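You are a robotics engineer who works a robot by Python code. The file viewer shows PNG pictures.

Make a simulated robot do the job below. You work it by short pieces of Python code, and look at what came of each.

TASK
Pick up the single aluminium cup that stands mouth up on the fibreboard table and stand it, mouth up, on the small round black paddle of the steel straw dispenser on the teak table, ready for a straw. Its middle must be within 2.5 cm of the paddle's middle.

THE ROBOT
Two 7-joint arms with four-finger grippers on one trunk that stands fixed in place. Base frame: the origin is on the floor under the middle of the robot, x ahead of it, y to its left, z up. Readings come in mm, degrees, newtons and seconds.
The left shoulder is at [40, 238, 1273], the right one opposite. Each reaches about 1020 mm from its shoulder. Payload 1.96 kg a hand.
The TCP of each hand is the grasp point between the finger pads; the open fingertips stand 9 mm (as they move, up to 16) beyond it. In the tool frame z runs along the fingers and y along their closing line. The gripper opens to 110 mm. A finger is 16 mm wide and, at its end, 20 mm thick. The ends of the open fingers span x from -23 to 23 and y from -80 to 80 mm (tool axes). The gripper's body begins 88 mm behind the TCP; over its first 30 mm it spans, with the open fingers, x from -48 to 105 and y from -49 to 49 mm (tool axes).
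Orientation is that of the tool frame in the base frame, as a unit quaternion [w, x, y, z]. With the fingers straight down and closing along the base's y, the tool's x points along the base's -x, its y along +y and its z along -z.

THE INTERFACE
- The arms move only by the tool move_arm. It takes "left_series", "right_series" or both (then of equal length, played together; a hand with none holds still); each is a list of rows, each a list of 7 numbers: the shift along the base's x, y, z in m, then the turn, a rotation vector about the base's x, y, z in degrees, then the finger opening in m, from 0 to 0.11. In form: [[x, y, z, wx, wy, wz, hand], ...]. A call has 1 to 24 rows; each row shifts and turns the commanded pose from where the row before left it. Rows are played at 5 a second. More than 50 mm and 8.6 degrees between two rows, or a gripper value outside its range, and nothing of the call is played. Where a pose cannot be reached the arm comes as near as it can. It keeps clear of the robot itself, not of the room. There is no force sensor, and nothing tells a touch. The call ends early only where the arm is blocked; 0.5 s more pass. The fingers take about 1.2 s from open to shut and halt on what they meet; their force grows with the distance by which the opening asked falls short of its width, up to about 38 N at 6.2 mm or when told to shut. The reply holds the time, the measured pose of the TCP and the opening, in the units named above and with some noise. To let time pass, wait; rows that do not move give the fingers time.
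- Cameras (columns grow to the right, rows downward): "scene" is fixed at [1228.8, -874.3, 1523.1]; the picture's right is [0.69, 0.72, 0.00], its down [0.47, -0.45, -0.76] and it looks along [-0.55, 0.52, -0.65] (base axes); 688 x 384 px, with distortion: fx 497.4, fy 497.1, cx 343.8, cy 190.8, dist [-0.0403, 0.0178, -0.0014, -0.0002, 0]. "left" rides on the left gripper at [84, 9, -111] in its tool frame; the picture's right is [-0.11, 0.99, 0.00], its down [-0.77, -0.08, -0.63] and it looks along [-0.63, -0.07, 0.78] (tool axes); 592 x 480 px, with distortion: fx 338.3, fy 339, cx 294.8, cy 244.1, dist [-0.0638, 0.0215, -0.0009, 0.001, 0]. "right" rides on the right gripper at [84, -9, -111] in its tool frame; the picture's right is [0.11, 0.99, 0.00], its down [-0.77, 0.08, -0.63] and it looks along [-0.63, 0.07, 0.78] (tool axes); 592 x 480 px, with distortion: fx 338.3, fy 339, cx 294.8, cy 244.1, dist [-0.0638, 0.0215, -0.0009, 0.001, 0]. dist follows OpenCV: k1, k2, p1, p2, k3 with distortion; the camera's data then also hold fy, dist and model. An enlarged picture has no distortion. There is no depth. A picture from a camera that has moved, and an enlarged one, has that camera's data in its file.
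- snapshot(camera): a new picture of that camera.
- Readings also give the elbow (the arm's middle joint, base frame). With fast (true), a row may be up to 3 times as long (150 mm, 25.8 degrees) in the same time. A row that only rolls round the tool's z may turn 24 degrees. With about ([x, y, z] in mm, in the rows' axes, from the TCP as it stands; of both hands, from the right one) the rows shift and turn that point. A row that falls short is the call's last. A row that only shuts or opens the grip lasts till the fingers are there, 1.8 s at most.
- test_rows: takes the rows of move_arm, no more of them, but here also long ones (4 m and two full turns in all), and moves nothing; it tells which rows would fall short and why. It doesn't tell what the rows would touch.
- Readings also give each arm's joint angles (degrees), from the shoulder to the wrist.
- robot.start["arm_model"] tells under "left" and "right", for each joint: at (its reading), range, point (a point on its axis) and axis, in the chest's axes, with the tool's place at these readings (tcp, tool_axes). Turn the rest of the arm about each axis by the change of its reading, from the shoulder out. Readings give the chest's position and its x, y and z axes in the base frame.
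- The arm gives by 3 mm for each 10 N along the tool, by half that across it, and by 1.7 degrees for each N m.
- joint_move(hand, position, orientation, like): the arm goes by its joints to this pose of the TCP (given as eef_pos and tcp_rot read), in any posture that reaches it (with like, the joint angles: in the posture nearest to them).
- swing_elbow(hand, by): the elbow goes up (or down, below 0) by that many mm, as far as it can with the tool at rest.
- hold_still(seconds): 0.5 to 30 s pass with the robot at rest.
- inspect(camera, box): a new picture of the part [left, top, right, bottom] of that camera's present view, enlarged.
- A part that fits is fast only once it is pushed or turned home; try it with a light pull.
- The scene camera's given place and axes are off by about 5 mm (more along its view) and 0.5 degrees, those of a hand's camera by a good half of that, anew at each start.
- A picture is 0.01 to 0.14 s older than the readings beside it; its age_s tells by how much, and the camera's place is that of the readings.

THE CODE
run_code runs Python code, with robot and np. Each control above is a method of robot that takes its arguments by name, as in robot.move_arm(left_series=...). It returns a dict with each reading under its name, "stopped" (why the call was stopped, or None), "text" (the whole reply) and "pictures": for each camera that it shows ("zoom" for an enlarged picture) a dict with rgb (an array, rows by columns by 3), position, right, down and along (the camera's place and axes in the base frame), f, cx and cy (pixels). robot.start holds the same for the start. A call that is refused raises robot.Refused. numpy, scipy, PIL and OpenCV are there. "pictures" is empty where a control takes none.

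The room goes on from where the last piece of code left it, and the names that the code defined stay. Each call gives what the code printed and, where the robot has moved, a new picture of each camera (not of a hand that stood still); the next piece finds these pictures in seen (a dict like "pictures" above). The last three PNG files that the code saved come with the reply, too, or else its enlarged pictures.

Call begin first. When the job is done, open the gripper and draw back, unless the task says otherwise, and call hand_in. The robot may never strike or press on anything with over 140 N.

Request:
begin()

```text
The code runs in /workdir/runs/start0.
time_s: 0.0
left_eef_pos: [732.1, 30.9, 1029.8]
left_tcp_rot: [-0.001, 0.217, 0.976, 0.0]
left_opening: 110.3
left_joint angles: [85.7, 8.0, -83.2, 57.3, 120.5, -113.7, 61.2]
left_elbow: [481.2, 266.7, 1246.2]
right_eef_pos: [486.6, -555.7, 1061.4]
right_tcp_rot: [-0.001, 0.217, 0.976, 0.0]
right_opening: 110.2
right_joint angles: [76.3, -5.3, 71.1, 102.7, 44.9, 141.7, 56.5]
right_elbow: [474.5, -228.2, 1176.5]
chest position: [-0.1, -0.6, 1273.4]
chest axes: [[1.0, 0.0, 0.0], [0.0, 1.0, 0.0], [0.0, 0.0, 1.0]]
at 0 s; pictures: scene, right, left
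```

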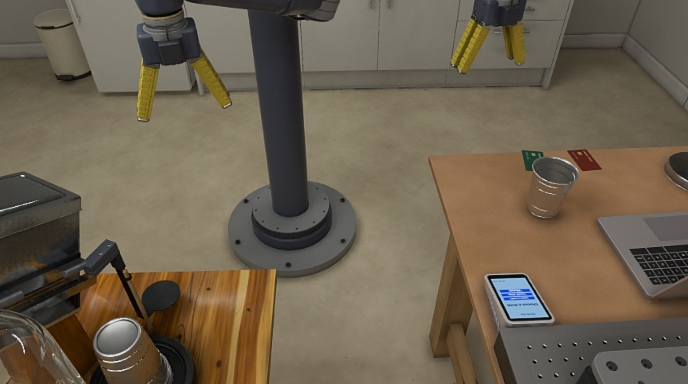

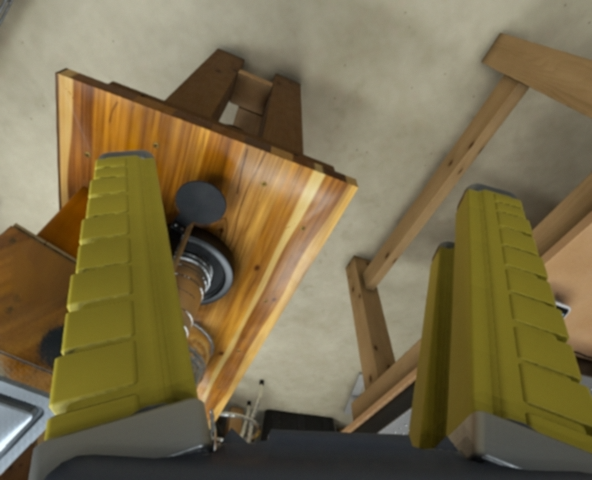

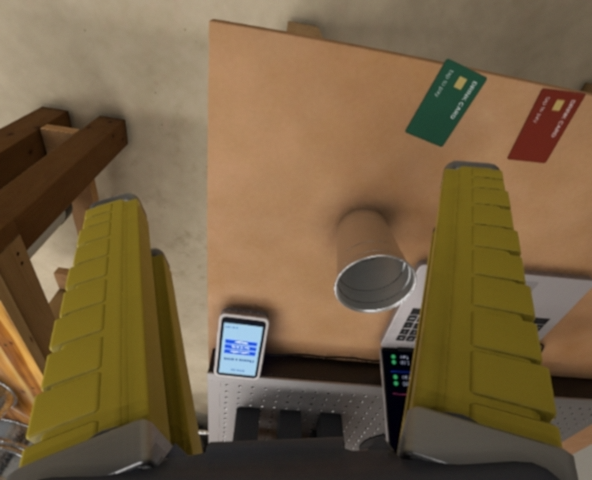

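```python
import json
def show(d, depth=0):
    for k,v in d.items():
        if k=='pictures':
            for c,p in v.items():
                print(c,{kk:(vv if kk!='rgb' else vv.shape) for kk,vv in p.items()})
        else: print(k, v)
show(robot.start)
r=robot.inspect(camera='scene', box=[0,160,300,384])
show(r)
r2=robot.inspect(camera='scene', box=[480,120,640,240])
```

```text
stopped None
text time_s: 0.0
left_eef_pos: [732.1, 30.9, 1029.8]
left_tcp_rot: [-0.001, 0.217, 0.976, 0.0]
left_opening: 110.3
left_joint angles: [85.7, 8.0, -83.2, 57.3, 120.5, -113.7, 61.2]
left_elbow: [481.2, 266.7, 1246.2]
right_eef_pos: [486.6, -555.7, 1061.4]
right_tcp_rot: [-0.001, 0.217, 0.976, 0.0]
right_opening: 110.2
right_joint angles: [76.3, -5.3, 71.1, 102.7, 44.9, 141.7, 56.5]
right_elbow: [474.5, -228.2, 1176.5]
chest position: [-0.1, -0.6, 1273.4]
chest axes: [[1.0, 0.0, 0.0], [0.0, 1.0, 0.0], [0.0, 0.0, 1.0]]
time_s 0.0
left_eef_pos [732.1, 30.9, 1029.8]
left_tcp_rot [-0.001, 0.217, 0.976, 0.0]
left_opening 110.3
left_joint angles [85.7, 8.0, -83.2, 57.3, 120.5, -113.7, 61.2]
left_elbow [481.2, 266.7, 1246.2]
right_eef_pos [486.6, -555.7, 1061.4]
right_tcp_rot [-0.001, 0.217, 0.976, 0.0]
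right_opening 110.2
right_joint angles [76.3, -5.3, 71.1, 102.7, 44.9, 141.7, 56.5]
right_elbow [474.5, -228.2, 1176.5]
chest position [-0.1, -0.6, 1273.4]
chest axes [[1.0, 0.0, 0.0], [0.0, 1.0, 0.0], [0.0, 0.0, 1.0]]
scene {'position': array([1228.8, -874.3, 1523.1]), 'right': array([0.6899, 0.7239, 0.    ]), 'down': array([ 0.4738, -0.4515, -0.7561]), 'along': array([-0.5473,  0.5216, -0.6545]), 'f': 497.4, 'cx': 343.8, 'cy': 190.8, 'fy': 497.1, 'dist': array([-0.0403,  0.0178, -0.0014, -0.0002,  0.    ]), 'model': 'radial', 'age_s': 0.055, 'rgb': (384, 688, 3)}
right {'position': array([ 407. , -528. , 1171.6]), 'right': array([3.244e-01, 9.460e-01, 4.000e-04]), 'down': array([ 0.734 , -0.252 ,  0.6306]), 'along': array([ 0.5966, -0.2043, -0.7761]), 'f': 338.3, 'cx': 294.8, 'cy': 244.1, 'fy': 339.0, 'dist': array([-0.0638,  0.0215, -0.0009,  0.001 ,  0.    ]), 'model': 'radial', 'age_s': 0.017, 'rgb': (480, 592, 3)}
left {'position': array([ 661. ,   74.5, 1141.3]), 'right': array([5.168e-01, 8.562e-01, 7.000e-04]), 'down': array([ 0.6648, -0.4018,  0.6297]), 'along': array([ 0.5394, -0.3249, -0.7768]), 'f': 338.3, 'cx': 294.8, 'cy': 244.1, 'fy': 339.0, 'dist': array([-0.0638,  0.0215, -0.0009,  0.001 ,  0.    ]), 'model': 'radial', 'age_s': 0.048, 'rgb': (480, 592, 3)}
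arm_model {'left': {'at': [85.75, 8.03, -83.19, 57.28, 120.51, -113.68, 61.22], 'range': [[-66.0, 170.0], [-23.0, 147.0], [-147.0, 147.0], [2.0, 144.0], [-164.0, 164.0], [-164.0, 164.0], [-172.0, 172.0]], 'point': [[40.0, 161.1, 0.0], [40.0, 238.3, 0.0], [171.1, 256.9, -9.7], [481.8, 267.6, -28.9], [579.0, 206.5, -27.3], [732.6, 30.9, -15.3], [732.6, 30.9, -70.3]], 'axis': [[0.0, -1.0, 0.0], [0.0742, 0.0, 0.9972], [-0.9875, -0.1397, 0.0734], [-0.0571, -0.1175, -0.9914], [-0.6576, 0.7516, -0.0512], [-0.8642, -0.0566, 0.4999], [-0.0003, -0.0001, 1.0]], 'slides': [False, False, False, False, False, False, False], 'tcp': [732.6, 30.9, -243.2], 'tool_axes': [[-0.9061, 0.4231, -0.0002], [0.4231, 0.9061, 0.0002], [0.0003, 0.0001, -1.0]]}, 'right': {'at': [76.34, -5.33, 71.07, 102.7, 44.87, 141.72, 56.5], 'range': [[-66.0, 170.0], [-23.0, 147.0], [-147.0, 147.0], [2.0, 144.0], [-164.0, 164.0], [-164.0, 164.0], [-172.0, 172.0]], 'point': [[40.0, -161.1, 0.0], [40.0, -238.3, 0.0], [168.4, -226.0, -31.2], [473.5, -228.4, -94.3], [499.9, -335.5, -62.5], [487.1, -554.8, 16.7], [487.1, -554.9, -38.3]], 'axis': [[0.0, -1.0, 0.0], [-0.2362, 0.0, -0.9717], [0.9675, 0.0929, -0.2351], [-0.1941, -0.3231, -0.9263], [-0.0547, -0.9392, 0.339], [0.4518, -0.7392, -0.4995], [0.0004, -0.0007, -1.0]], 'slides': [False, False, False, False, False, False, False], 'tcp': [487.2, -555.0, -211.2], 'tool_axes': [[-0.9058, 0.4237, -0.0007], [0.4237, 0.9058, -0.0004], [0.0004, -0.0007, -1.0]]}}
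stopped None
text 1.67 times; it has an f, cx and cy of its own
1.67 times; it has an f, cx and cy of its own 
zoom {'position': array([1228.8, -874.3, 1523.1]), 'right': array([0.6899, 0.7239, 0.    ]), 'down': array([ 0.4738, -0.4515, -0.7561]), 'along': array([-0.5473,  0.5216, -0.6545]), 'f': 831.7, 'cx': 599.3, 'cy': 51.7, 'age_s': 0.055, 'rgb': (382, 688, 3)}
at 0 s; pictures: 002_zoom.png, 003_zoom.png
```

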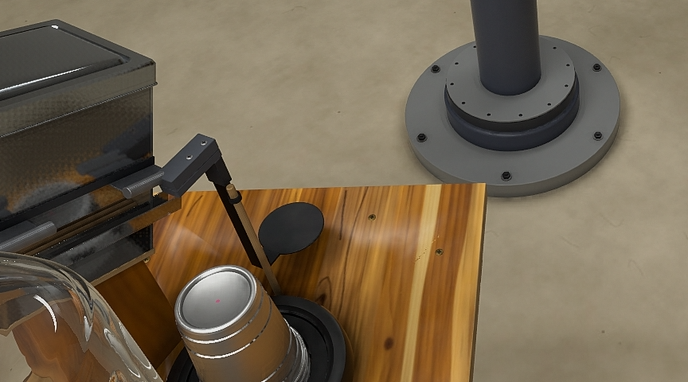

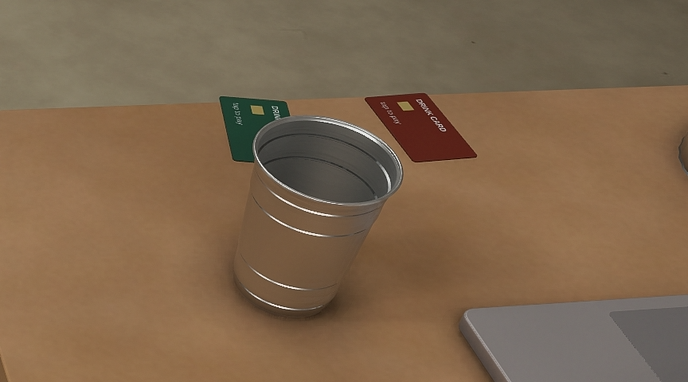

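```python
import cv2
from PIL import Image
from scipy.spatial.transform import Rotation as Rot
from scipy.optimize import least_squares
def ray(p,u,v):
    fx=p['f']; fy=p.get('fy',fx)
    K=np.array([[fx,0,p['cx']],[0,fy,p['cy']],[0,0,1.]])
    if p.get('dist') is not None:
        xy=cv2.undistortPoints(np.array([[[u,v]]],float),K,np.array(p['dist'],float))[0,0]
    else: xy=np.array([(u-p['cx'])/fx,(v-p['cy'])/fy])
    d=np.array(p['right'])*xy[0]+np.array(p['down'])*xy[1]+np.array(p['along'])
    return np.array(p['position'],float), d/np.linalg.norm(d)
def proj(p,X):
    X=np.atleast_2d(np.array(X,float))-np.array(p['position'])
    R=np.array([p['right'],p['down'],p['along']])
    c=X@R.T
    fx=p['f']; fy=p.get('fy',fx)
    K=np.array([[fx,0,p['cx']],[0,fy,p['cy']],[0,0,1.]])
    dist=np.array(p['dist'],float) if p.get('dist') is not None else np.zeros(5)
    uv,_=cv2.projectPoints(c.reshape(-1,1,3),np.zeros(3),np.zeros(3),K,dist)
    return uv.reshape(-1,2)
def tri(*obs):
    A=np.zeros((3,3));b=np.zeros(3);rs=[]
    for p,u,v in obs:
        o,d=ray(p,u,v);M=np.eye(3)-np.outer(d,d);A+=M;b+=M@o;rs.append((o,M))
    X=np.linalg.solve(A,b)
    return X,[round(float(np.linalg.norm(M@(X-o))),1) for o,M in rs]
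def onz(p,u,v,z):
    o,d=ray(p,u,v);return o+d*(z-o[2])/d[2]
S=robot.start['pictures']
np.set_printoptions(precision=1,suppress=True)
print('paddle',tri((S['scene'],160.5,296),(S['right'],200.5,203)))
print('teak corner',tri((S['scene'],276.5,269.5),(S['right'],358,184)))
print('fib corner',tri((S['scene'],429,156),(S['left'],210,20)))
print('cup rim',tri((S['scene'],555.5,170.5),(S['left'],374.5,283)))
print('phone',tri((S['scene'],518,297),(S['left'],241,347)))
zr=robot.inspect(camera='right', box=[120,140,300,380])['pictures']['zoom']
zl=robot.inspect(camera='left', box=[300,180,460,330])['pictures']['zoom']
zs=robot.inspect(camera='scene', box=[60,225,220,345])['pictures']['zoom']
```

```text
paddle (array([ 594.9, -730.1,  784.4]), [2.9, 2.9])
teak corner (array([ 660.2, -520. ,  744.4]), [0.6, 0.6])
fib corner (array([644.4, -13.4, 759.3]), [2.5, 2.5])
cup rim (array([945.3,  10.8, 872.2]), [1.8, 1.8])
phone (array([1049.7, -270.4,  797.1]), [0.2, 0.2])
at 0 s; pictures: 004_zoom.png, 005_zoom.png, 006_zoom.png
```

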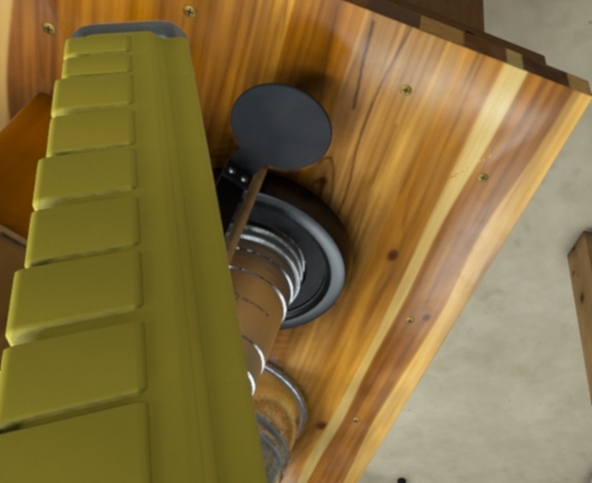

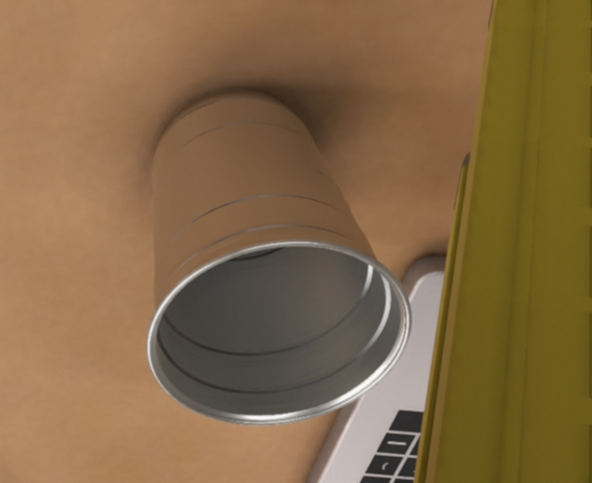

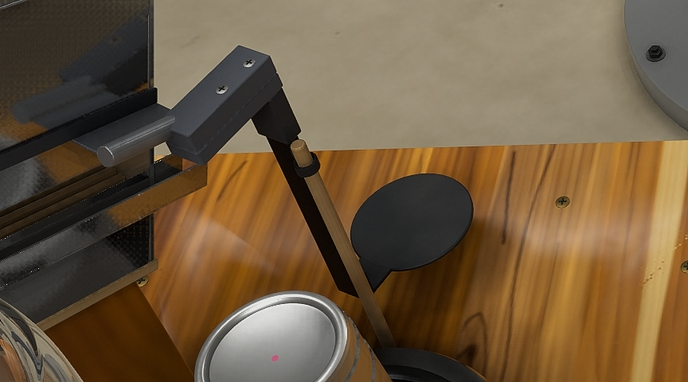

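```python
AM=robot.start['arm_model']; CH=np.array(robot.start['chest position'])
def fk(h,q,all=False):
    m=AM[h]; R=np.eye(3); t=np.zeros(3); pts=[]
    for i in range(7):
        a=np.array(m['axis'][i]); a=a/np.linalg.norm(a); p=np.array(m['point'][i])
        pts.append(R@p+t+CH)
        Ri=Rot.from_rotvec(a*np.radians(q[i]-m['at'][i])).as_matrix()
        t=t+R@(p-Ri@p); R=R@Ri
    P=R@np.array(m['tcp'])+t+CH
    T=R@np.array(m['tool_axes']).T
    return (P,T,pts) if all else (P,T)
def q2R(q): return Rot.from_quat([q[1],q[2],q[3],q[0]]).as_matrix()
def R2q(R):
    x=Rot.from_matrix(R).as_quat(); return [float(x[3]),float(x[0]),float(x[1]),float(x[2])]
np.set_printoptions(precision=3,suppress=True)
print(fk('right',robot.start['right_joint angles']), q2R(robot.start['right_tcp_rot']))
from scipy.optimize import minimize
for h,sy in (('left',238.3),('right',-238.3)):
    sh=np.array([40,sy,0])+CH
    res=minimize(lambda q:-np.linalg.norm(fk(h,q)[0]-sh),AM[h]['at'],bounds=AM[h]['range'])
    print(h,res.x,-res.fun)
np.set_printoptions(precision=1,suppress=True)
sc=S['scene'];L=S['left']
print('green card',tri((sc,523,151),(L,446,59)),onz(L,446,59,759),onz(L,486,77,759),onz(L,442,146,759),onz(L,405,131,759))
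print('red card',onz(L,543,88,759),onz(L,586,93,759),onz(L,546,162,759),onz(L,508,158,759))
print('laptop corner',tri((sc,599,219),(L,422,265)))
print('laptop',onz(sc,599,219,772),onz(sc,687,213,772),onz(sc,650,296,772))
print('cup base',onz(sc,543,208,759),onz(L,364,233,759))
print('round thing',onz(sc,667,165,770))
print('table edge',onz(L,210,20,759),onz(L,590,92,759),onz(L,209,350,759))
```

```text
(array([ 486.795, -555.844, 1061.745]), array([[-0.906,  0.424, -0.   ],
       [ 0.424,  0.906, -0.001],
       [-0.   , -0.   , -1.   ]])) [[-0.906  0.424 -0.002]
 [ 0.424  0.906  0.   ]
 [ 0.002 -0.    -1.   ]]
left [ 85.792   8.068 -82.903   9.79    1.316  -6.359  61.271] 1016.7412645397625
right [ 76.342  -5.328  71.071   9.629 164.      6.108  56.631] 1016.6274344270561
green card (array([798.2, 173.9, 762.5]), [1.9, 1.9]) [797.8 173.5 759. ] [836.5 205.8 759. ] [888.6 142.5 759. ] [848.6 110.3 759. ]
red card [879.5 258.1 759. ] [909.5 299.3 759. ] [976.1 250.8 759. ] [945.8 209.5 759. ]
laptop corner (array([1053.2,   62.5,  770.6]), [1.4, 1.4])
laptop [1054.1   62.5  772. ] [1183.4  224.5  772. ] [1216.   -68.6  772. ]
cup base [945.4  20.6 759. ] [960.    9.2 759. ]
round thing [1085.5  377.3  770. ]
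table edge [646.6 -12.2 759. ] [910.6 303.3 759. ] [1069.  -369.7  759. ]
at 0 s; pictures: none, as the robot has not moved
```

```python
state=dict(robot.start)
LOG=[]
def upd(r):
    for k,v in r.items():
        if k not in('pictures','text'): state[k]=v
    return r
def pose(h): return np.array(state[h+'_eef_pos'],float), q2R(state[h+'_tcp_rot'])
def ori(az,pitch,roll=0):
    # fingers point to azimuth az, pitch below horizontal; roll 0: camera below/behind, 180: camera on top
    a,p=np.radians([az,pitch])
    z=np.array([np.cos(a)*np.cos(p),np.sin(a)*np.cos(p),-np.sin(p)])
    y=np.array([-np.sin(a),np.cos(a),0]); x=np.cross(y,z)
    return np.array([x,y,z]).T@Rot.from_euler('z',roll,degrees=True).as_matrix()
GRIP={'left':0.11,'right':0.11}
def mkrows(P0,R0,P1,R1,g,step=35,ang=6,n=None):
    d=(np.array(P1,float)-P0); w=Rot.from_matrix(R1@R0.T).as_rotvec(degrees=True)
    if n is None: n=int(max(1,np.ceil(np.linalg.norm(d)/step),np.ceil(np.linalg.norm(w)/ang)))
    return [[float(x) for x in list(d/n/1000)+list(w/n)+[g]] for _ in range(n)]
def rep(h):
    P,R=pose(h); z=R[:,2]
    print(h,'P',P,'az %.1f pitch %.1f'%(np.degrees(np.arctan2(z[1],z[0])),np.degrees(np.arcsin(-z[2]))),'y-axis',np.round(R[:,1],3).tolist(),'open',state[h+'_opening'],'q',state[h+'_joint angles'],'elbow',state[h+'_elbow'])
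def test(h,P1,R1=None):
    P0,R0=pose(h)
    if R1 is None:R1=R0
    rows=mkrows(P0,R0,P1,R1,GRIP[h])
    if len(rows)>24: rows=mkrows(P0,R0,P1,R1,GRIP[h],n=24)
    print(robot.test_rows(**{h+'_series':rows})['text'])
def go(h,P1,R1=None,g=None,step=35,ang=6,quiet=False):
    P0,R0=pose(h)
    if R1 is None:R1=R0
    if g is not None: GRIP[h]=g
    rows=mkrows(P0,R0,P1,R1,GRIP[h],step,ang)
    for i in range(0,len(rows),24):
        r=upd(robot.move_arm(**{h+'_series':rows[i:i+24]}))
        if r['stopped']: print('STOPPED',r['stopped']); print(r['text']); break
    if not quiet: rep(h)
    return r
def snap(c):
    p=robot.snapshot(camera=c)['pictures'][c]; return p
def zoom(c,box): return robot.inspect(camera=c,box=[int(b) for b in box])['pictures']['zoom']
def save(p,name): Image.fromarray(np.asarray(p['rgb'] if isinstance(p,dict) else p).astype('uint8')).save(name)
test('left',[790,40,1010],ori(-15,70))
test('right',[480,-640,1040],ori(-35,90))
```

```text
every row is in reach
every row is in reach
at 0 s; pictures: scene
```

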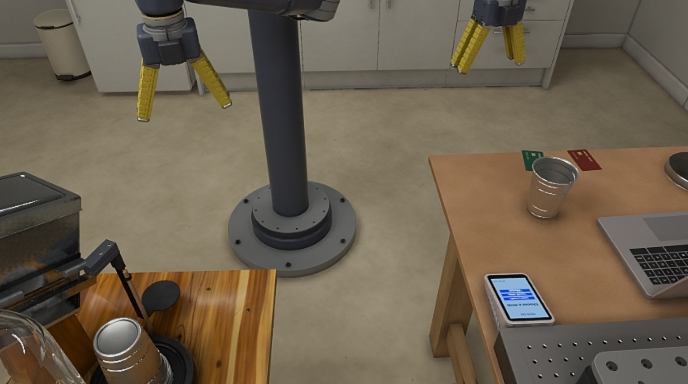

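```python
r=go('right',[480,-600,1061],ori(-55,90)); R1=snap('right')
r=go('left',[780,110,1000],ori(-35,85)); L1=snap('left')
```

```text
right P [ 480.3 -599.3 1060.5] az -72.5 pitch 89.7 y-axis [0.819, 0.573, -0.002] open 110.2 q [76.1, 0.4, 71.3, 98.2, 46.4, 142.1, 85.3] elbow [470.2, -273.9, 1176.2]
left P [ 780.2  109.8 1001.1] az -37.2 pitch 84.9 y-axis [0.575, 0.818, -0.003] open 110.3 q [81.4, 13.3, -77.2, 52.8, 110.9, -107.1, 37.2] elbow [471.3, 307.6, 1216.3]
at 3 s; pictures: scene, right, left
```

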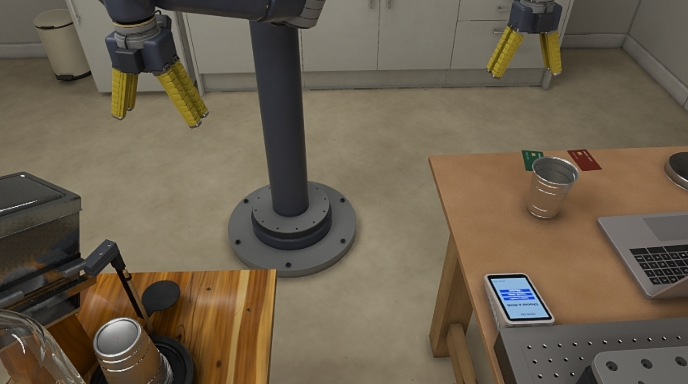

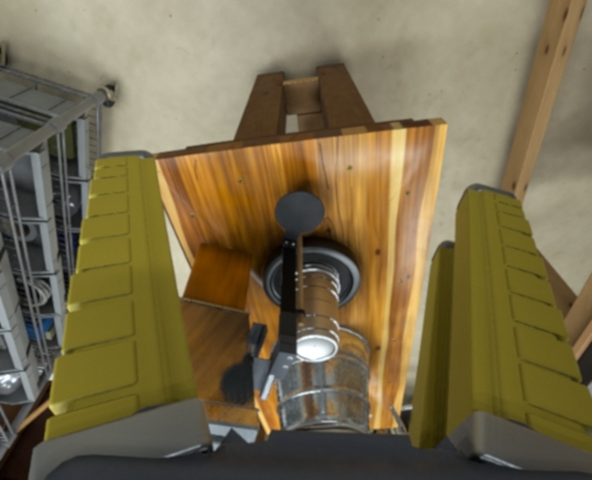

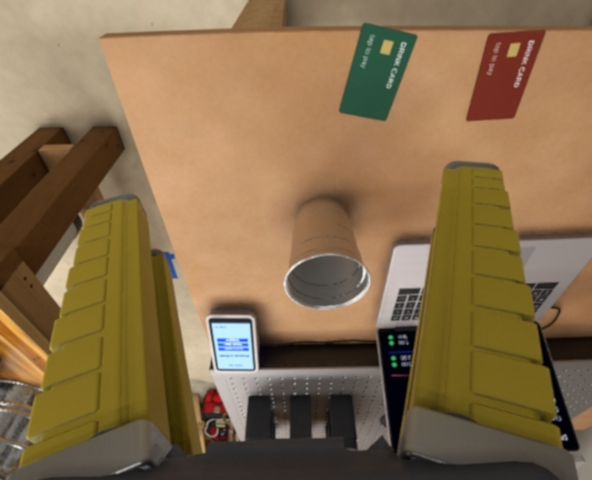

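```python
R1z=zoom('right',[190,170,400,430])
R1zz=zoom('right',[255,180,345,270])
L1z=zoom('left',[265,185,395,320])
```

```text
at 3 s; pictures: 015_zoom.png, 016_zoom.png, 017_zoom.png
```

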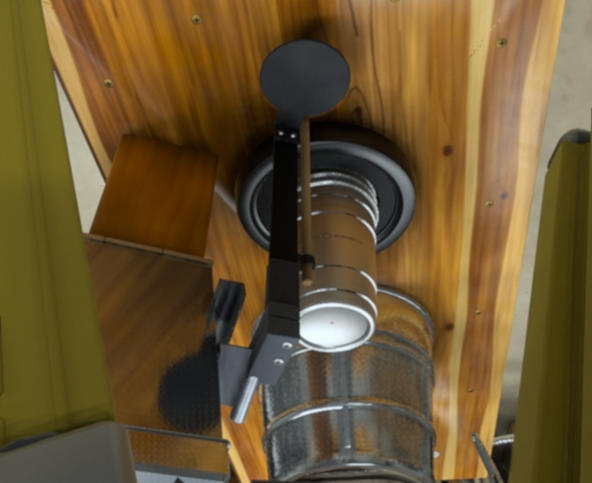

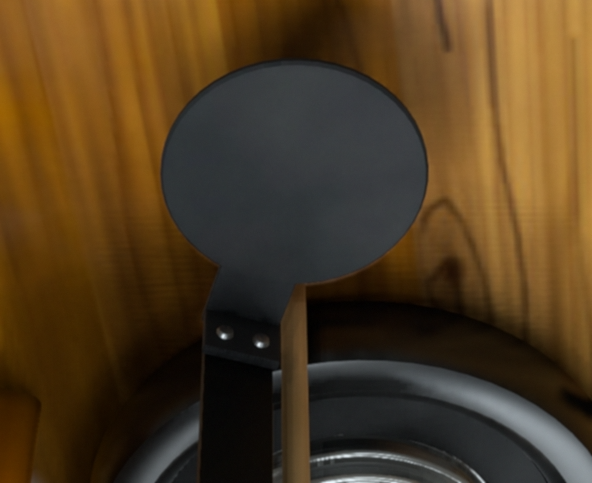

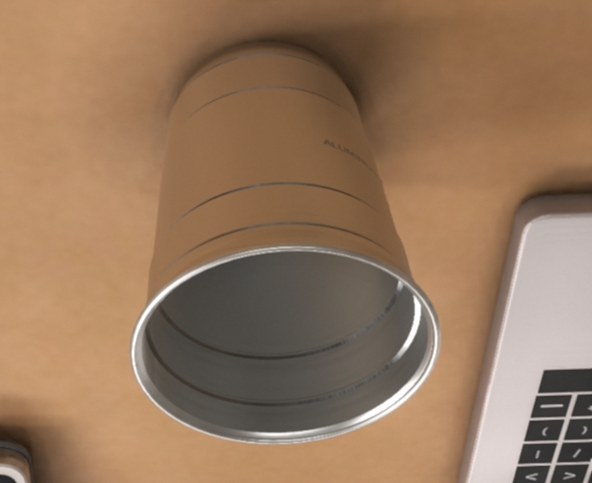

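```python
def circ(c,r,n=360,nrm=None):
    t=np.linspace(0,2*np.pi,n,endpoint=False)
    pts=np.c_[r*np.cos(t),r*np.sin(t),0*t]
    if nrm is not None: pts=Rot.from_rotvec([nrm[0],nrm[1],0],degrees=True).apply(pts)
    return pts+np.array(c)
def fitcirc(obs,x0,tilt=False):
    def f(x):
        C=circ(x[:3],x[3],1440,x[4:6] if tilt else None); out=[]
        for p,pts in obs:
            uv=proj(p,C); dist=np.linalg.norm(np.array(p['position'])-x[:3]); cen=uv.mean(0)
            for q in pts:
                dd=np.linalg.norm(uv-q,axis=1); i=dd.argmin()
                tg=uv[(i+1)%len(uv)]-uv[i-1]; nn=np.array([tg[1],-tg[0]]); nn/=np.linalg.norm(nn)
                out.append(float((q-uv[i])@nn)*dist/p['f'])
        return np.array(out)
    res=least_squares(f,x0,diff_step=1e-4); return res.x,res.fun
def overlay(p,curves,name,scale=1):
    im=np.ascontiguousarray(np.asarray(p['rgb']).astype('uint8')).copy()
    if scale!=1: im=cv2.resize(im,None,fx=scale,fy=scale,interpolation=cv2.INTER_CUBIC)
    for C in curves:
        for u,v in proj(p,C):
            if abs(u)<5000 and abs(v)<5000: cv2.circle(im,(int(round((u+.5)*scale-.5)),int(round((v+.5)*scale-.5))),1,(0,255,0),-1)
    save(im,name)
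sz=r2['pictures']['zoom']
obsL1=(L1z,[(131,355),(440,342),(290,246),(285,444)])
obsL0=(zl,[(148,350),(411,318),(295,241),(255,424)])
obsS=(sz,[(252,150),(404,172),(315,116),(340,206)])
print(fitcirc([obsL1,obsL0],[945,11,872,44]))
x,res=fitcirc([obsL1,obsL0,obsS],[945,11,872,44]);print(x,res)
RIM=x
overlay(L1z,[circ(x[:3],x[3],90)],'a.png')
oR1=(R1zz,[(161,172),(428,172),(295,65),(320,283),(200,254),(400,240)])
oR0=(zr,[(231,120),(332,130),(275,86),(290,171)])
oS=(zs,[(351,235),(473,207),(425,173),(405,269)])
print(fitcirc([oR1,oR0],[595,-730,784,30]))
x,res=fitcirc([oR1,oR0,oS],[595,-730,784,30]);print(x,res)
PAD=x
overlay(R1zz,[circ(x[:3],x[3],90)],'b.png');overlay(zs,[circ(x[:3],x[3],60)],'c.png')
```

```text
(array([951.5,   8.2, 869.2,  47.3]), array([-0.1,  0. , -0.5, -0.1,  0.3,  0.2,  0.2, -0.2]))
[946.5  10.4 874.3  47.1] [ 1.5 -0.1 -0.7  0.8 -0.2  2.   0.8  0.1 -1.2 -1.4 -1.5 -0.4]
(array([ 630.5, -761. ,  719.6,   39.8]), array([ 0. , -0.2,  0.3,  0.2,  0. ,  0.3, -0.2, -0.2, -0.1, -0.2]))
[ 597.2 -728.1  788.4   34. ] [ 2.7 -2.1  0.7 -0.1  1.6 -1.2  2.1 -2.1 -1.4  1.4 -4.8  4.4 -0.7 -0.2]
at 3 s; pictures: a.png, b.png, c.png
```

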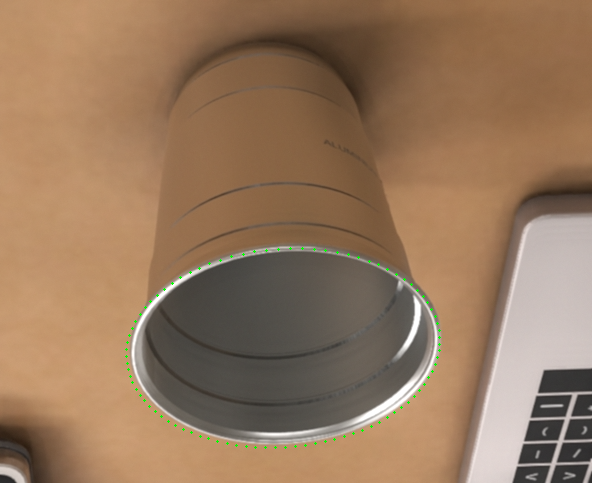

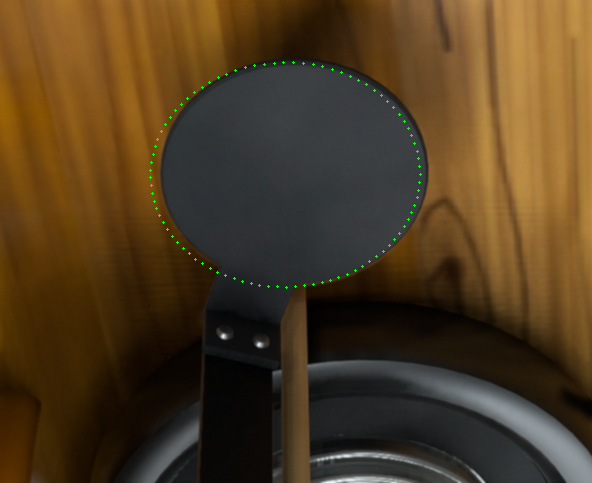

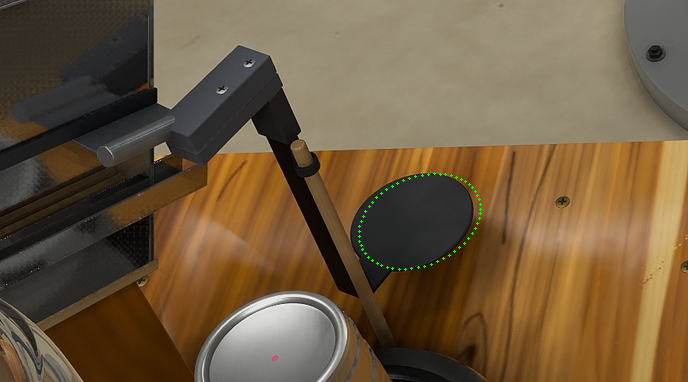

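```python
r=go('right',[560,-540,1040],ori(-26,60)); R2=snap('right')
P,R=pose('right')
uv=proj(sc,[P,P-R[:,2]*100])
print(uv)
c=uv.mean(0)
box=[c[0]-85,max(0,c[1]-55),c[0]+85,max(0,c[1]-55)+105]
FZ={}
def grip(h,g,n=1):
    GRIP[h]=g
    r=upd(robot.move_arm(**{h+'_series':[[0,0,0,0,0,0,g]]*n})); print(h,'opening',state[h+'_opening'],r['stopped']); return r
for g in (0.11,0.085,0.06):
    grip('right',g); robot.hold_still(seconds=0.5)
    FZ[g]=(zoom('scene',box),pose('right'))
    P,R=pose('right')
    ln=[P+R[:,1]*y+R[:,2]*z-R[:,0]*23 for y in np.arange(-80,81,10) for z in np.arange(-100,21,10)]
    overlay(FZ[g][0],[np.array(ln)],'f%d.png'%int(g*1000))
grip('right',0.11)
```

```text
right P [ 559.  -538.8 1041.8] az -25.7 pitch 60.0 y-axis [0.437, 0.899, 0.002] open 110.2 q [59.1, -9.0, 58.9, 114.2, 88.2, 136.6, 76.5] elbow [425.5, -196.6, 1060.4]
[[216.8 130. ]
 [204.8  71.4]]
right opening 110.2 None
right opening 85.6 None
right opening 61.1 None
right opening 109.7 None
at 9 s; pictures: scene, right, f110.png, f85.png, f60.png
```

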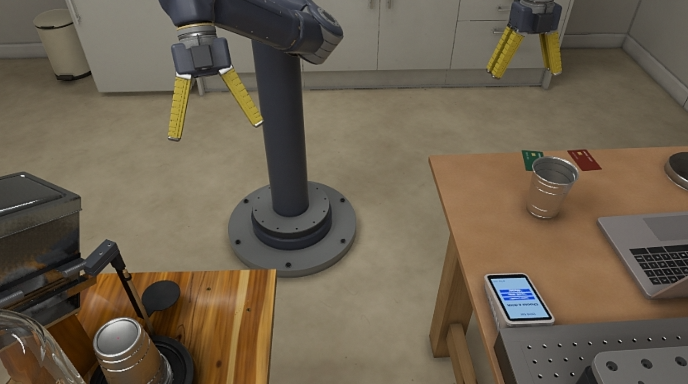

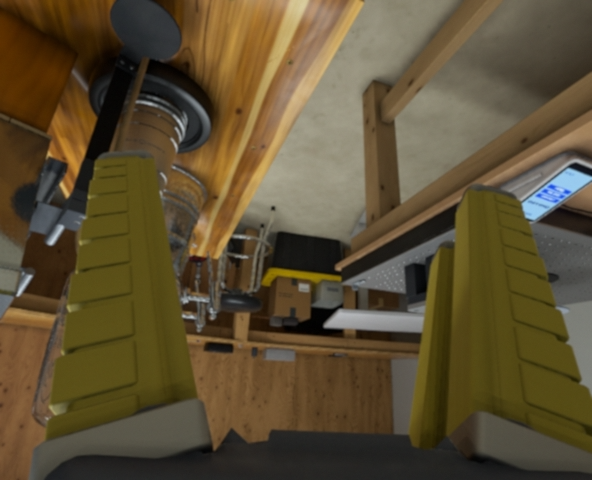

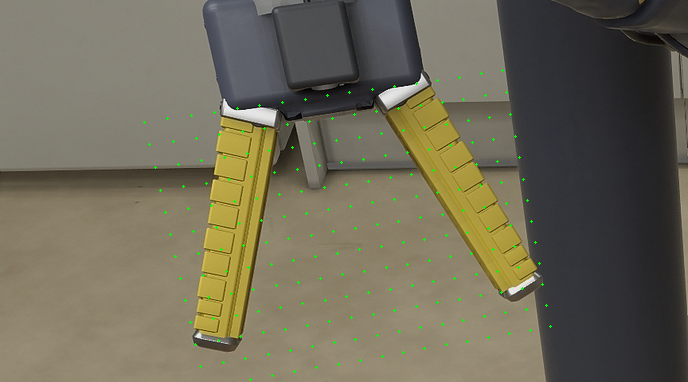

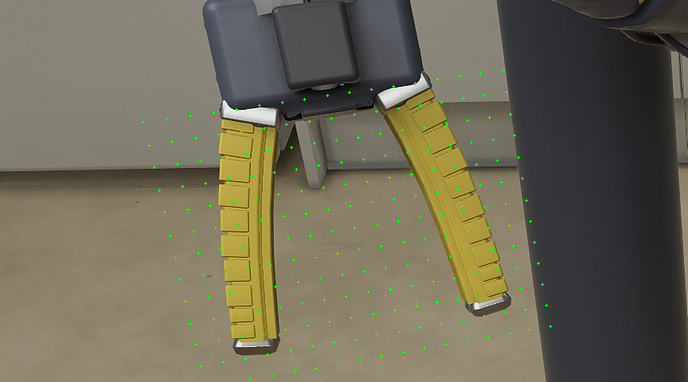

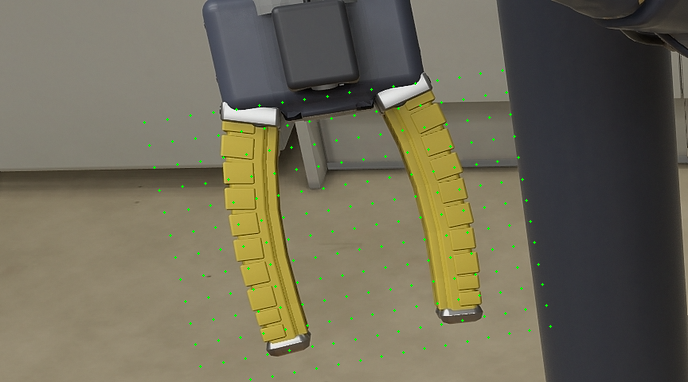

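```python
def ontool(p,PR,u,v,x=-23):
    P,R=PR;o,d=ray(p,u,v);o=R.T@(o-P);d=R.T@d
    return (o+d*(x-o[0])/d[0])[1:]
for g,l,rr in ((0.11,[(277,128),(258,235),(241,337),(237,350)],[(386,114),(444,205),(502,291),(510,301)]),
               (0.085,[(277,128),(274,200),(274,260),(279,338),(276,352)],[(386,114),(422,180),(445,240),(467,305),(473,315)]),
               (0.06,[(277,128),(280,200),(290,265),(309,332),(309,347)],[(386,114),(414,180),(430,245),(438,310),(441,322)])):
    print(g,[ontool(*FZ[g],*q) for q in l],[ontool(*FZ[g],*q) for q in rr])
for h,sy in (('left',238.3),('right',-238.3)):
    sh=np.array([40,sy,0])+CH
    for z in (820,835,850,860):
        d=np.array([948,9.5,z])-sh
        print(h,z,np.linalg.norm(d).round(1),'az',np.degrees(np.arctan2(d[1],d[0])).round(1),'pitch',np.degrees(np.arcsin(-d[2]/np.linalg.norm(d))).round(1))
R2z=zoom('right',[10,0,250,260])
print(tri((R1z,287,346),(zs,249,63)),tri((R1z,279,362),(zs,222,90)))
print('lever foot',tri((R1zz,243,337),(zr,238,175),(R2,126,64)))
print('rod top',tri((R1z,307,270),(zs,299,146)))
print('stack top',tri((R1z,332,323),(zs,275,358)))
```

```text
0.11 [array([-24.6, -89. ]), array([-42.8, -43.6]), array([-59.8,   0.4]), array([-62.8,   5.9])] [array([ 24.1, -88.1]), array([ 41.8, -43.7]), array([60.6, -0.1]), array([63.4,  5.1])]
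0.085 [array([-24.4, -89. ]), array([-32.4, -57.9]), array([-38.1, -31.4]), array([-43.4,   3.7]), array([-46.1,   9.8])] [array([ 24.3, -88.1]), array([ 34.3, -56.4]), array([ 39.3, -27.8]), array([43.4,  3.6]), array([45.2,  8.7])]
0.06 [array([-24.4, -89.1]), array([-29.8, -57.5]), array([-31.6, -28.1]), array([-29.7,   3.3]), array([-31.2,  10.1])] [array([ 24.3, -88.2]), array([ 30.8, -57.1]), array([ 32.1, -26.7]), array([29.8,  3.5]), array([30. ,  9.2])]
left 820 1040.3 az -14.1 pitch 25.8
left 835 1033.9 az -14.1 pitch 25.1
left 850 1027.6 az -14.1 pitch 24.3
left 860 1023.5 az -14.1 pitch 23.8
right 820 1044.9 az 15.3 pitch 25.7
right 835 1038.5 az 15.3 pitch 25.0
right 850 1032.3 az 15.3 pitch 24.2
right 860 1028.2 az 15.3 pitch 23.7
(array([ 623.4, -777.1,  977.6]), [3.8, 3.8]) (array([ 631.2, -793.5,  977.2]), [4.0, 4.0])
lever foot (array([ 613.5, -765.6,  801.5]), [2.0, 1.2, 0.9])
rod top (array([ 633.7, -772.4,  922.2]), [5.0, 5.0])
stack top (array([ 715.8, -832.8,  893.3]), [3.6, 3.6])
at 9 s; pictures: 031_zoom.png
```

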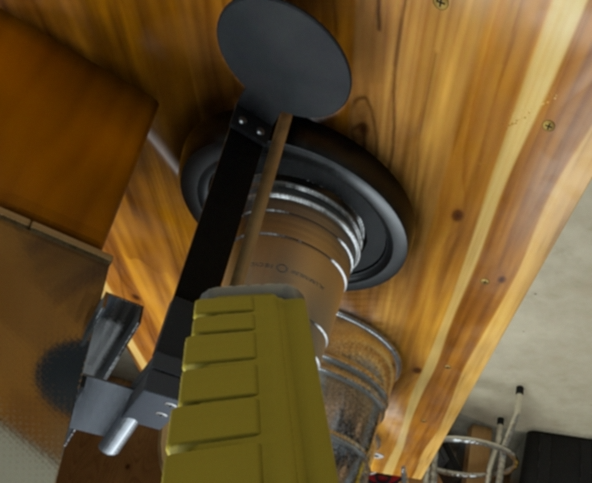

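```python
def path_rows(h,wps,g=None,step=35,ang=6):
    P0,R0=pose(h); rows=[]
    for P1,R1 in wps:
        rows+=mkrows(P0,R0,P1,R1,GRIP[h] if g is None else g,step,ang); P0,R0=np.array(P1,float),R1
    return rows
def testp(h,wps):
    rows=path_rows(h,wps,step=1000,ang=100)
    print(robot.test_rows(**{h+'_series':rows})['text'])
SHL=np.array([40,238.3,0])+CH; SHR=np.array([40,-238.3,0])+CH
Pm=[740,70,1000]
flip=[(Pm,ori(-14,70,0)),(Pm,ori(-14,70,90)),(Pm,ori(-14,70,180)),([800,47,930],ori(-14.1,30,180))]
testp('left',flip)
u=np.array([948,9.5,846])-SHL; u/=np.linalg.norm(u)
for d in (1000,1008,1012,1015,1017,1020):
    print(d,SHL+u*d); testp('left',flip+[(SHL+u*d,ori(-14.1,24.5,180))])
```

```text
every row is in reach
1000 [922.2  16.  858.2]
every row is in reach
1008 [929.2  14.2 854.8]
every row is in reach
1012 [932.8  13.3 853.2]
every row is in reach
1015 [935.4  12.7 851.9]
every row is in reach
1017 [937.2  12.2 851.1]
every row is in reach
1020 [939.8  11.6 849.8]
left hand would fall short: row 5 (row 5: the arm is stretched; short by 4.0 mm and 0.0 degrees; no clear posture reaches the last pose from here)
at 9 s; pictures: scene
```

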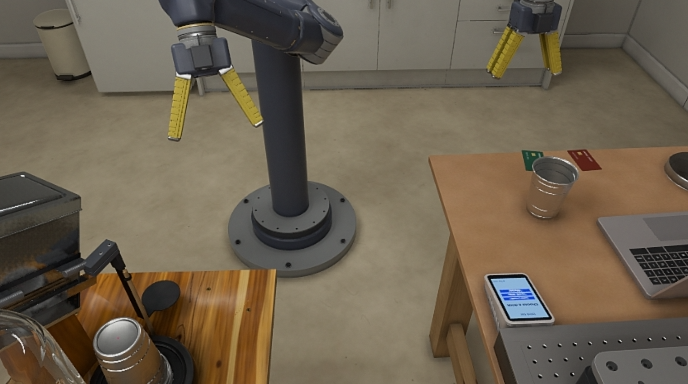

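```python
go('left',Pm,ori(-14,70,0)); L2=snap('left')
go('left',Pm,ori(-14,70,90),ang=8); L3=snap('left')
go('left',Pm,ori(-14,70,180),ang=8); L4=snap('left')
go('left',[800,47,960],ori(-14.1,35,180)); L5=snap('left')
save(L2,'L2.png');save(L3,'L3.png');save(L4,'L4.png')
```

```text
left P [ 740.6   70.2 1000.1] az -13.5 pitch 70.1 y-axis [0.238, 0.971, 0.001] open 110.3 q [79.2, 20.9, -80.9, 81.0, 93.4, -94.9, 74.5] elbow [459.7, 366.7, 1198.3]
left P [738.5  71.5 999.3] az -15.2 pitch 70.3 y-axis [0.912, -0.232, 0.338] open 110.3 q [78.0, 20.9, -78.7, 81.0, 93.4, -96.6, -15.7] elbow [457.2, 365.8, 1190.8]
left P [740.4  67.5 999.6] az -14.9 pitch 69.7 y-axis [-0.245, -0.97, 0.005] open 110.3 q [77.0, 20.5, -77.0, 81.1, 92.4, -97.9, -105.4] elbow [453.3, 362.7, 1184.8]
left P [799.8  47.2 962.1] az -13.8 pitch 35.4 y-axis [-0.241, -0.97, -0.004] open 110.3 q [63.6, 22.1, -74.9, 86.0, 39.5, -67.5, -102.9] elbow [422.7, 375.1, 1092.7]
at 18 s; pictures: scene, left, L2.png, L3.png, L4.png
```

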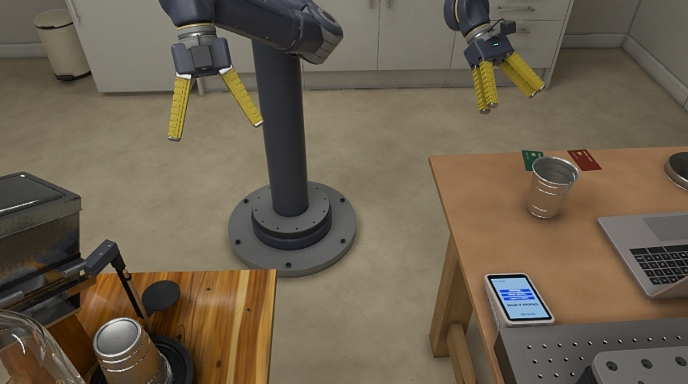

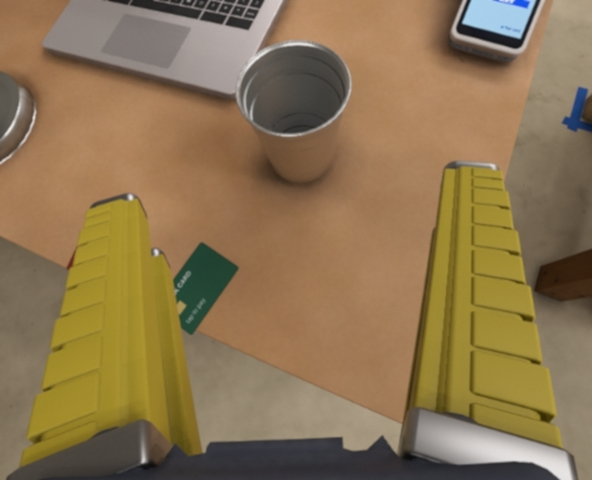

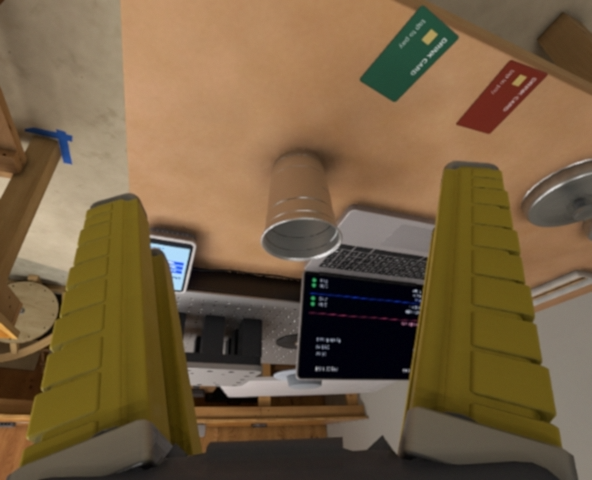

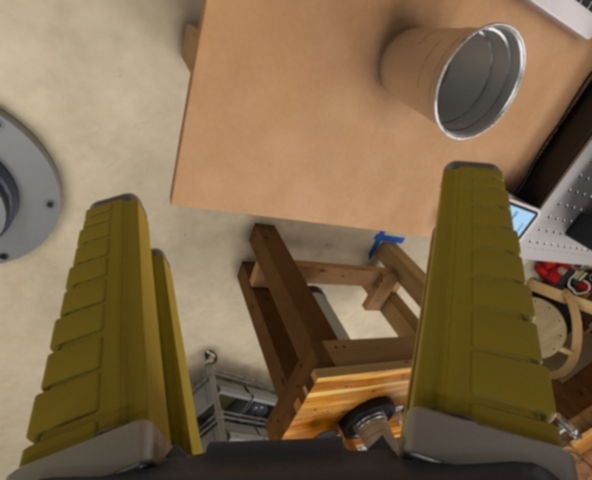

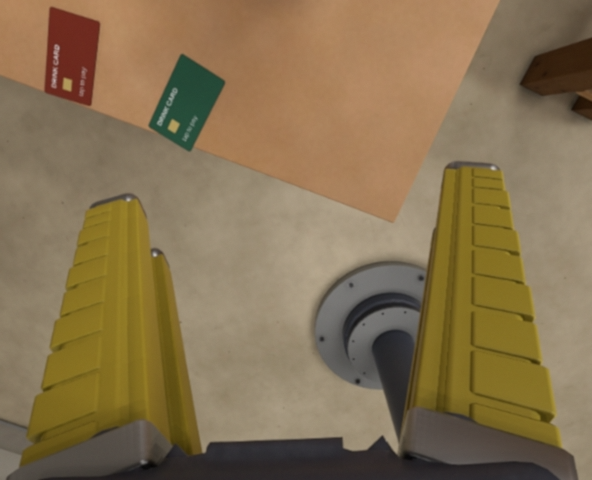

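```python
L0=S['left']
def chip(p,u,v,r=12):
    im=np.asarray(p['rgb']).astype(float); u0,v0=int(u)-r,int(v)-r
    w=im[max(v0,0):v0+2*r+1,max(u0,0):u0+2*r+1]
    m=((w[...,1]>120)&(w[...,0]>130)&(w[...,1]>0.75*w[...,0])&(w[...,2]<0.72*w[...,1])).astype('uint8')
    n,lab,st,cen=cv2.connectedComponentsWithStats(m)
    if n<2: return None
    i=1+np.argmax(st[1:,4]); return (cen[i,0]+max(u0,0),cen[i,1]+max(v0,0),int(st[i,4]))
for nm,p,a,b in (('L0',L0,(461,83),(559,105)),('L1',L1,(387,47),(514,50)),('L2',L2,(430,37),(520,80)),('L4',L4,(174,126),(67,85))):
    print(nm,chip(p,*a),chip(p,*b))
def rimpts(p,c,r,w=7,n=48):
    im=np.asarray(p['rgb']).astype(np.float32)
    sat=(im[...,0]-im[...,2])/(im[...,0]+im[...,2]+10)
    uv=proj(p,circ(c,r,n)); out=[]
    for i in range(n):
        tg=uv[(i+1)%n]-uv[i-1]; nn=np.array([tg[1],-tg[0]]); nn/=np.linalg.norm(nn)
        if nn@(uv[i]-uv.mean(0))<0: nn=-nn
        s=np.arange(-w,w+.01,.25); pts=(uv[i]+s[:,None]*nn).astype(np.float32)
        val=cv2.remap(sat,pts[:,0][None],pts[:,1][None],cv2.INTER_LINEAR)[0]
        if val[-6:].min()<0.22 or val.min()>0.15: continue
        th=(val[-6:].mean()+val.min())/2
        j=np.where(val<th)[0].max()
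        out.append(pts[j]+nn*0.25*(th-val[j])/(val[j+1]-val[j]))
    return np.array(out)
RP={}
for nm,p in (('L0',L0),('L1',L1),('L2',L2),('L3',L3),('L5',L5)):
    RP[nm]=(p,rimpts(p,[949,9,872],47)); print(nm,len(RP[nm][1]))
x,res=fitcirc(list(RP.values()),[949,9,872,47]);print(x,res.std())
L5z=zoom('left',[210,25,380,195])
```

```text
L0 (np.float64(459.8767123287671), np.float64(82.46575342465754), 73) (np.float64(557.8085106382979), np.float64(104.82978723404256), 47)
L1 (np.float64(386.35042735042737), np.float64(46.78632478632478), 117) (np.float64(513.1386138613861), np.float64(49.45544554455446), 101)
L2 (np.float64(429.348623853211), np.float64(36.51376146788991), 109) (np.float64(518.7333333333333), np.float64(80.0), 60)
L4 (np.float64(173.22619047619048), np.float64(125.67857142857143), 84) (np.float64(66.85526315789474), np.float64(84.22368421052632), 76)
L0 34
L1 48
L2 29
L3 48
L5 37
[947.8   9.4 870.7  47.5] 1.0250115222910277
at 18 s; pictures: 049_zoom.png
```

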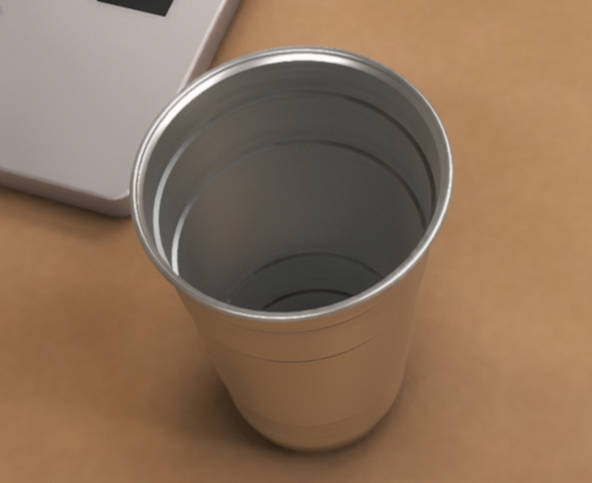

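```python
def adj(p,e):
    q=dict(p); B=np.array([p['right'],p['down'],p['along']]).T
    q['position']=np.array(p['position'])+B@e[:3]
    B2=B@Rot.from_rotvec(e[3:6],degrees=True).as_matrix()
    q['right'],q['down'],q['along']=B2.T; return q
def circres(p,pts,c,r):
    out=[]
    for u,v in pts:
        o,d=ray(p,u,v); X=o+d*(c[2]-o[2])/d[2]; e=X[:2]-np.array(c[:2]); rr=np.linalg.norm(e)
        n=np.r_[e/rr,0]; t=np.array([-n[1],n[0],0]); m=np.cross(d,t); m/=np.linalg.norm(m)
        out.append((rr-r)*abs(m@n)*p['f']/np.linalg.norm(X-o))
    return np.array(out)
featL={'g':[(L0,459.9,82.5),(L1,386.4,46.8),(L2,429.3,36.5),(L4,173.2,125.7)],
       'r':[(L0,557.8,104.8),(L1,513.1,49.5),(L2,518.7,80),(L4,66.9,84.2)],
       'c':[(L0,209.7,19.5),(L1,101.5,35.5),(L3,170.5,203.5),(L4,393.5,221.5)]}
def f(x):
    e=x[:6]; out=list(e[:3]/2.5)+list(e[3:]/0.3)
    for i,(k,ob) in enumerate(featL.items()):
        X=np.r_[x[11+2*i:13+2*i],x[10]]
        for p,u,v in ob: out+=list((proj(adj(p,e),X)[0]-[u,v])/0.7)
    for p,pts in RP.values(): out+=list(circres(adj(p,e),pts,x[6:9],x[9])/2.0)
    return np.array(out)
res=least_squares(f,[0]*6+[948,9,871,47,759,820,170,900,265,645,-13],loss='soft_l1')
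np.set_printoptions(precision=2,suppress=True)
print(res.x,res.fun[6:30]); EL=res.x[:6]; RIM=res.x[6:10]; TZ=res.x[10]
c=RIM[:3]
for nm,p in (('a',L1z),('b',L5z)):
    overlay(adj(p,EL),[circ(c,RIM[3],60),circ([c[0],c[1],TZ],27,40),circ([c[0],c[1],c[2]-20],42,40),circ([c[0],c[1],c[2]-85],34,40)],nm+'.png')
```

```text
[  0.9    0.45  -1.29   0.15   0.06   0.07 951.74   8.49 867.9   48.31
 750.65 831.28 184.13 912.61 276.97 645.49 -12.14] [-0.73 -0.1   0.29  0.56  2.54 -0.5   0.71 -0.35 -0.89 -0.26  0.1   0.45
  3.05 -0.52  0.26 -0.67  0.33  0.25 -3.42  2.27  0.03 -0.6  -0.96  1.91]
at 18 s; pictures: a.png, b.png
```

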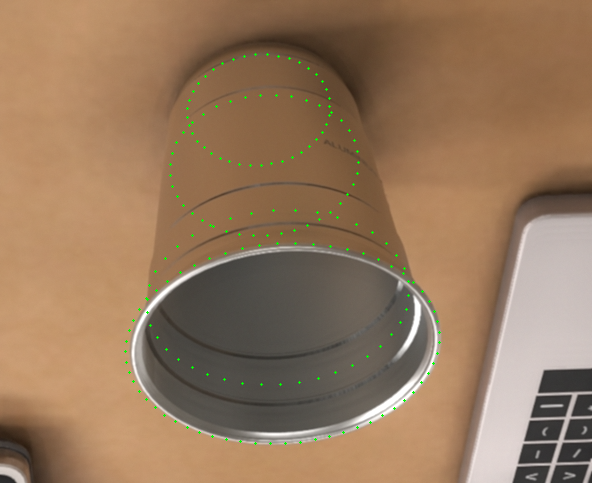

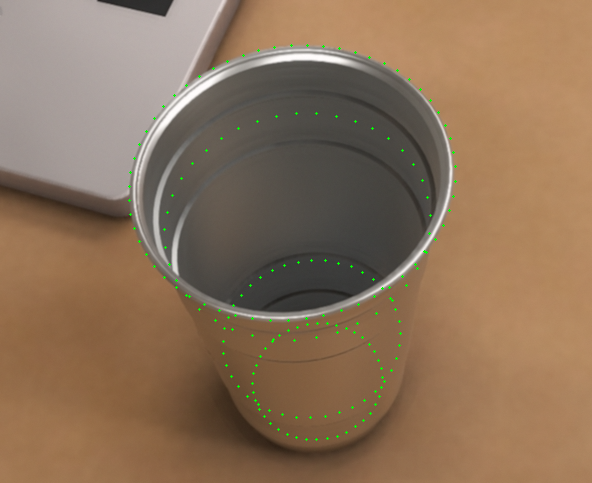

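```python
np.set_printoptions(precision=1,suppress=True)
CUP=np.array([950.,9.])
hd=CUP-SHL[:2]; AZ=np.degrees(np.arctan2(hd[1],hd[0])); hu=hd/np.linalg.norm(hd)
def stretched(z,d=1016):
    return np.r_[SHL[:2]+hu*np.sqrt(d*d-(SHL[2]-z)**2),z]
PG=stretched(843); RG=ori(AZ,25.5,180); print(AZ,PG)
pre=PG-RG[:,2]*55
testp('left',[(pre,RG),(PG,RG)])
go('left',pre,RG,step=20,ang=4); robot.hold_still(seconds=0.5); L6=snap('left')
RP['L6']=(L6,rimpts(adj(L6,EL),RIM[:3],47.5,w=10))
print(fitcirc([(adj(p,EL),q) for p,q in (RP['L6'],RP['L5'],RP['L3'])],[949,9,872,47])[0])
z=zoom('scene',[440,70,640,230])
```

```text
-14.10584364141762 [932.5  13.4 843. ]
every row is in reach
left P [883.5  26.2 866.2] az -14.4 pitch 25.4 y-axis [-0.247, -0.969, 0.004] open 110.3 q [58.5, 9.9, -75.5, 53.7, 10.0, -35.2, -102.4] elbow [417.5, 282.9, 1050.9]
[951.    8.7 868.8  48.1]
at 20 s; pictures: scene, left, 054_zoom.png
```

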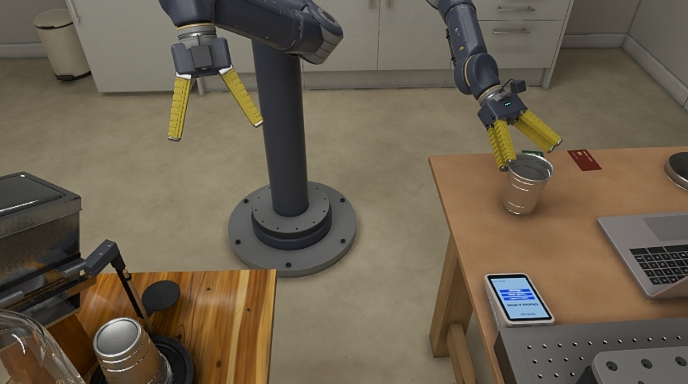

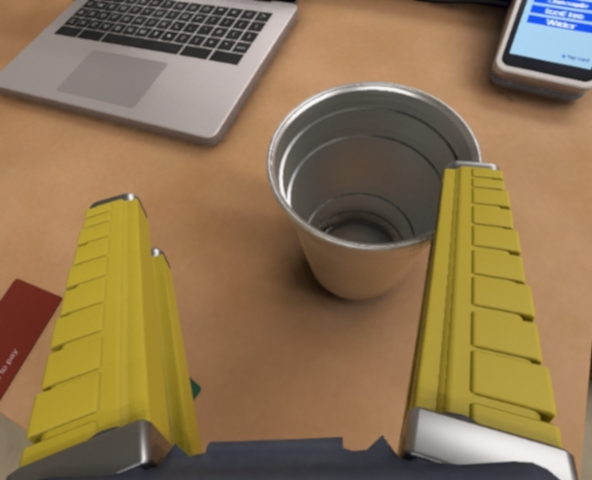

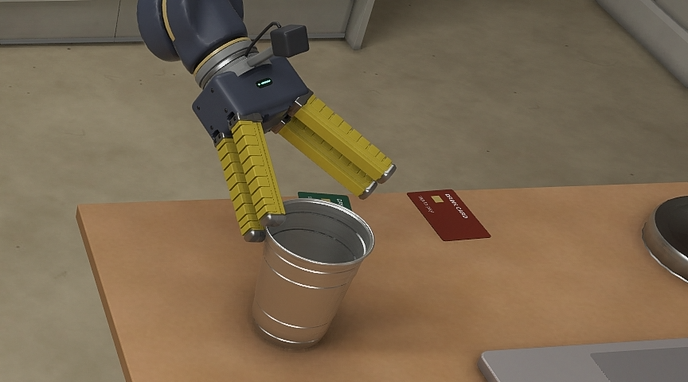

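```python
L6b=snap('left'); S6=snap('scene')
upd(robot.hold_still(seconds=2))
L7=snap('left'); S7=snap('scene')
for a,b in ((L6,L6b),(L6b,L7),(S6,S7)):
    print(np.abs(np.asarray(a['rgb']).astype(float)-np.asarray(b['rgb'])).mean())
S7z=zoom('scene',[470,125,600,225])
L7z=zoom('left',[245,70,505,310])
d=np.abs(np.asarray(S7['rgb']).astype(float)-np.asarray(sc['rgb'])).max(2)
save(np.clip(d*3,0,255),'diff.png'); save(S7z,'S7z.png'); save(L7z,'L7z.png')
print(tri((S7,531,168),(adj(L7,EL),374,166)))
```

```text
3.0742035003753756
5.959262387387388
0.858562459625323
(array([903.2, -16.6, 870.4]), [2.1, 2.1])
at 22 s; pictures: scene, diff.png, S7z.png, L7z.png
```

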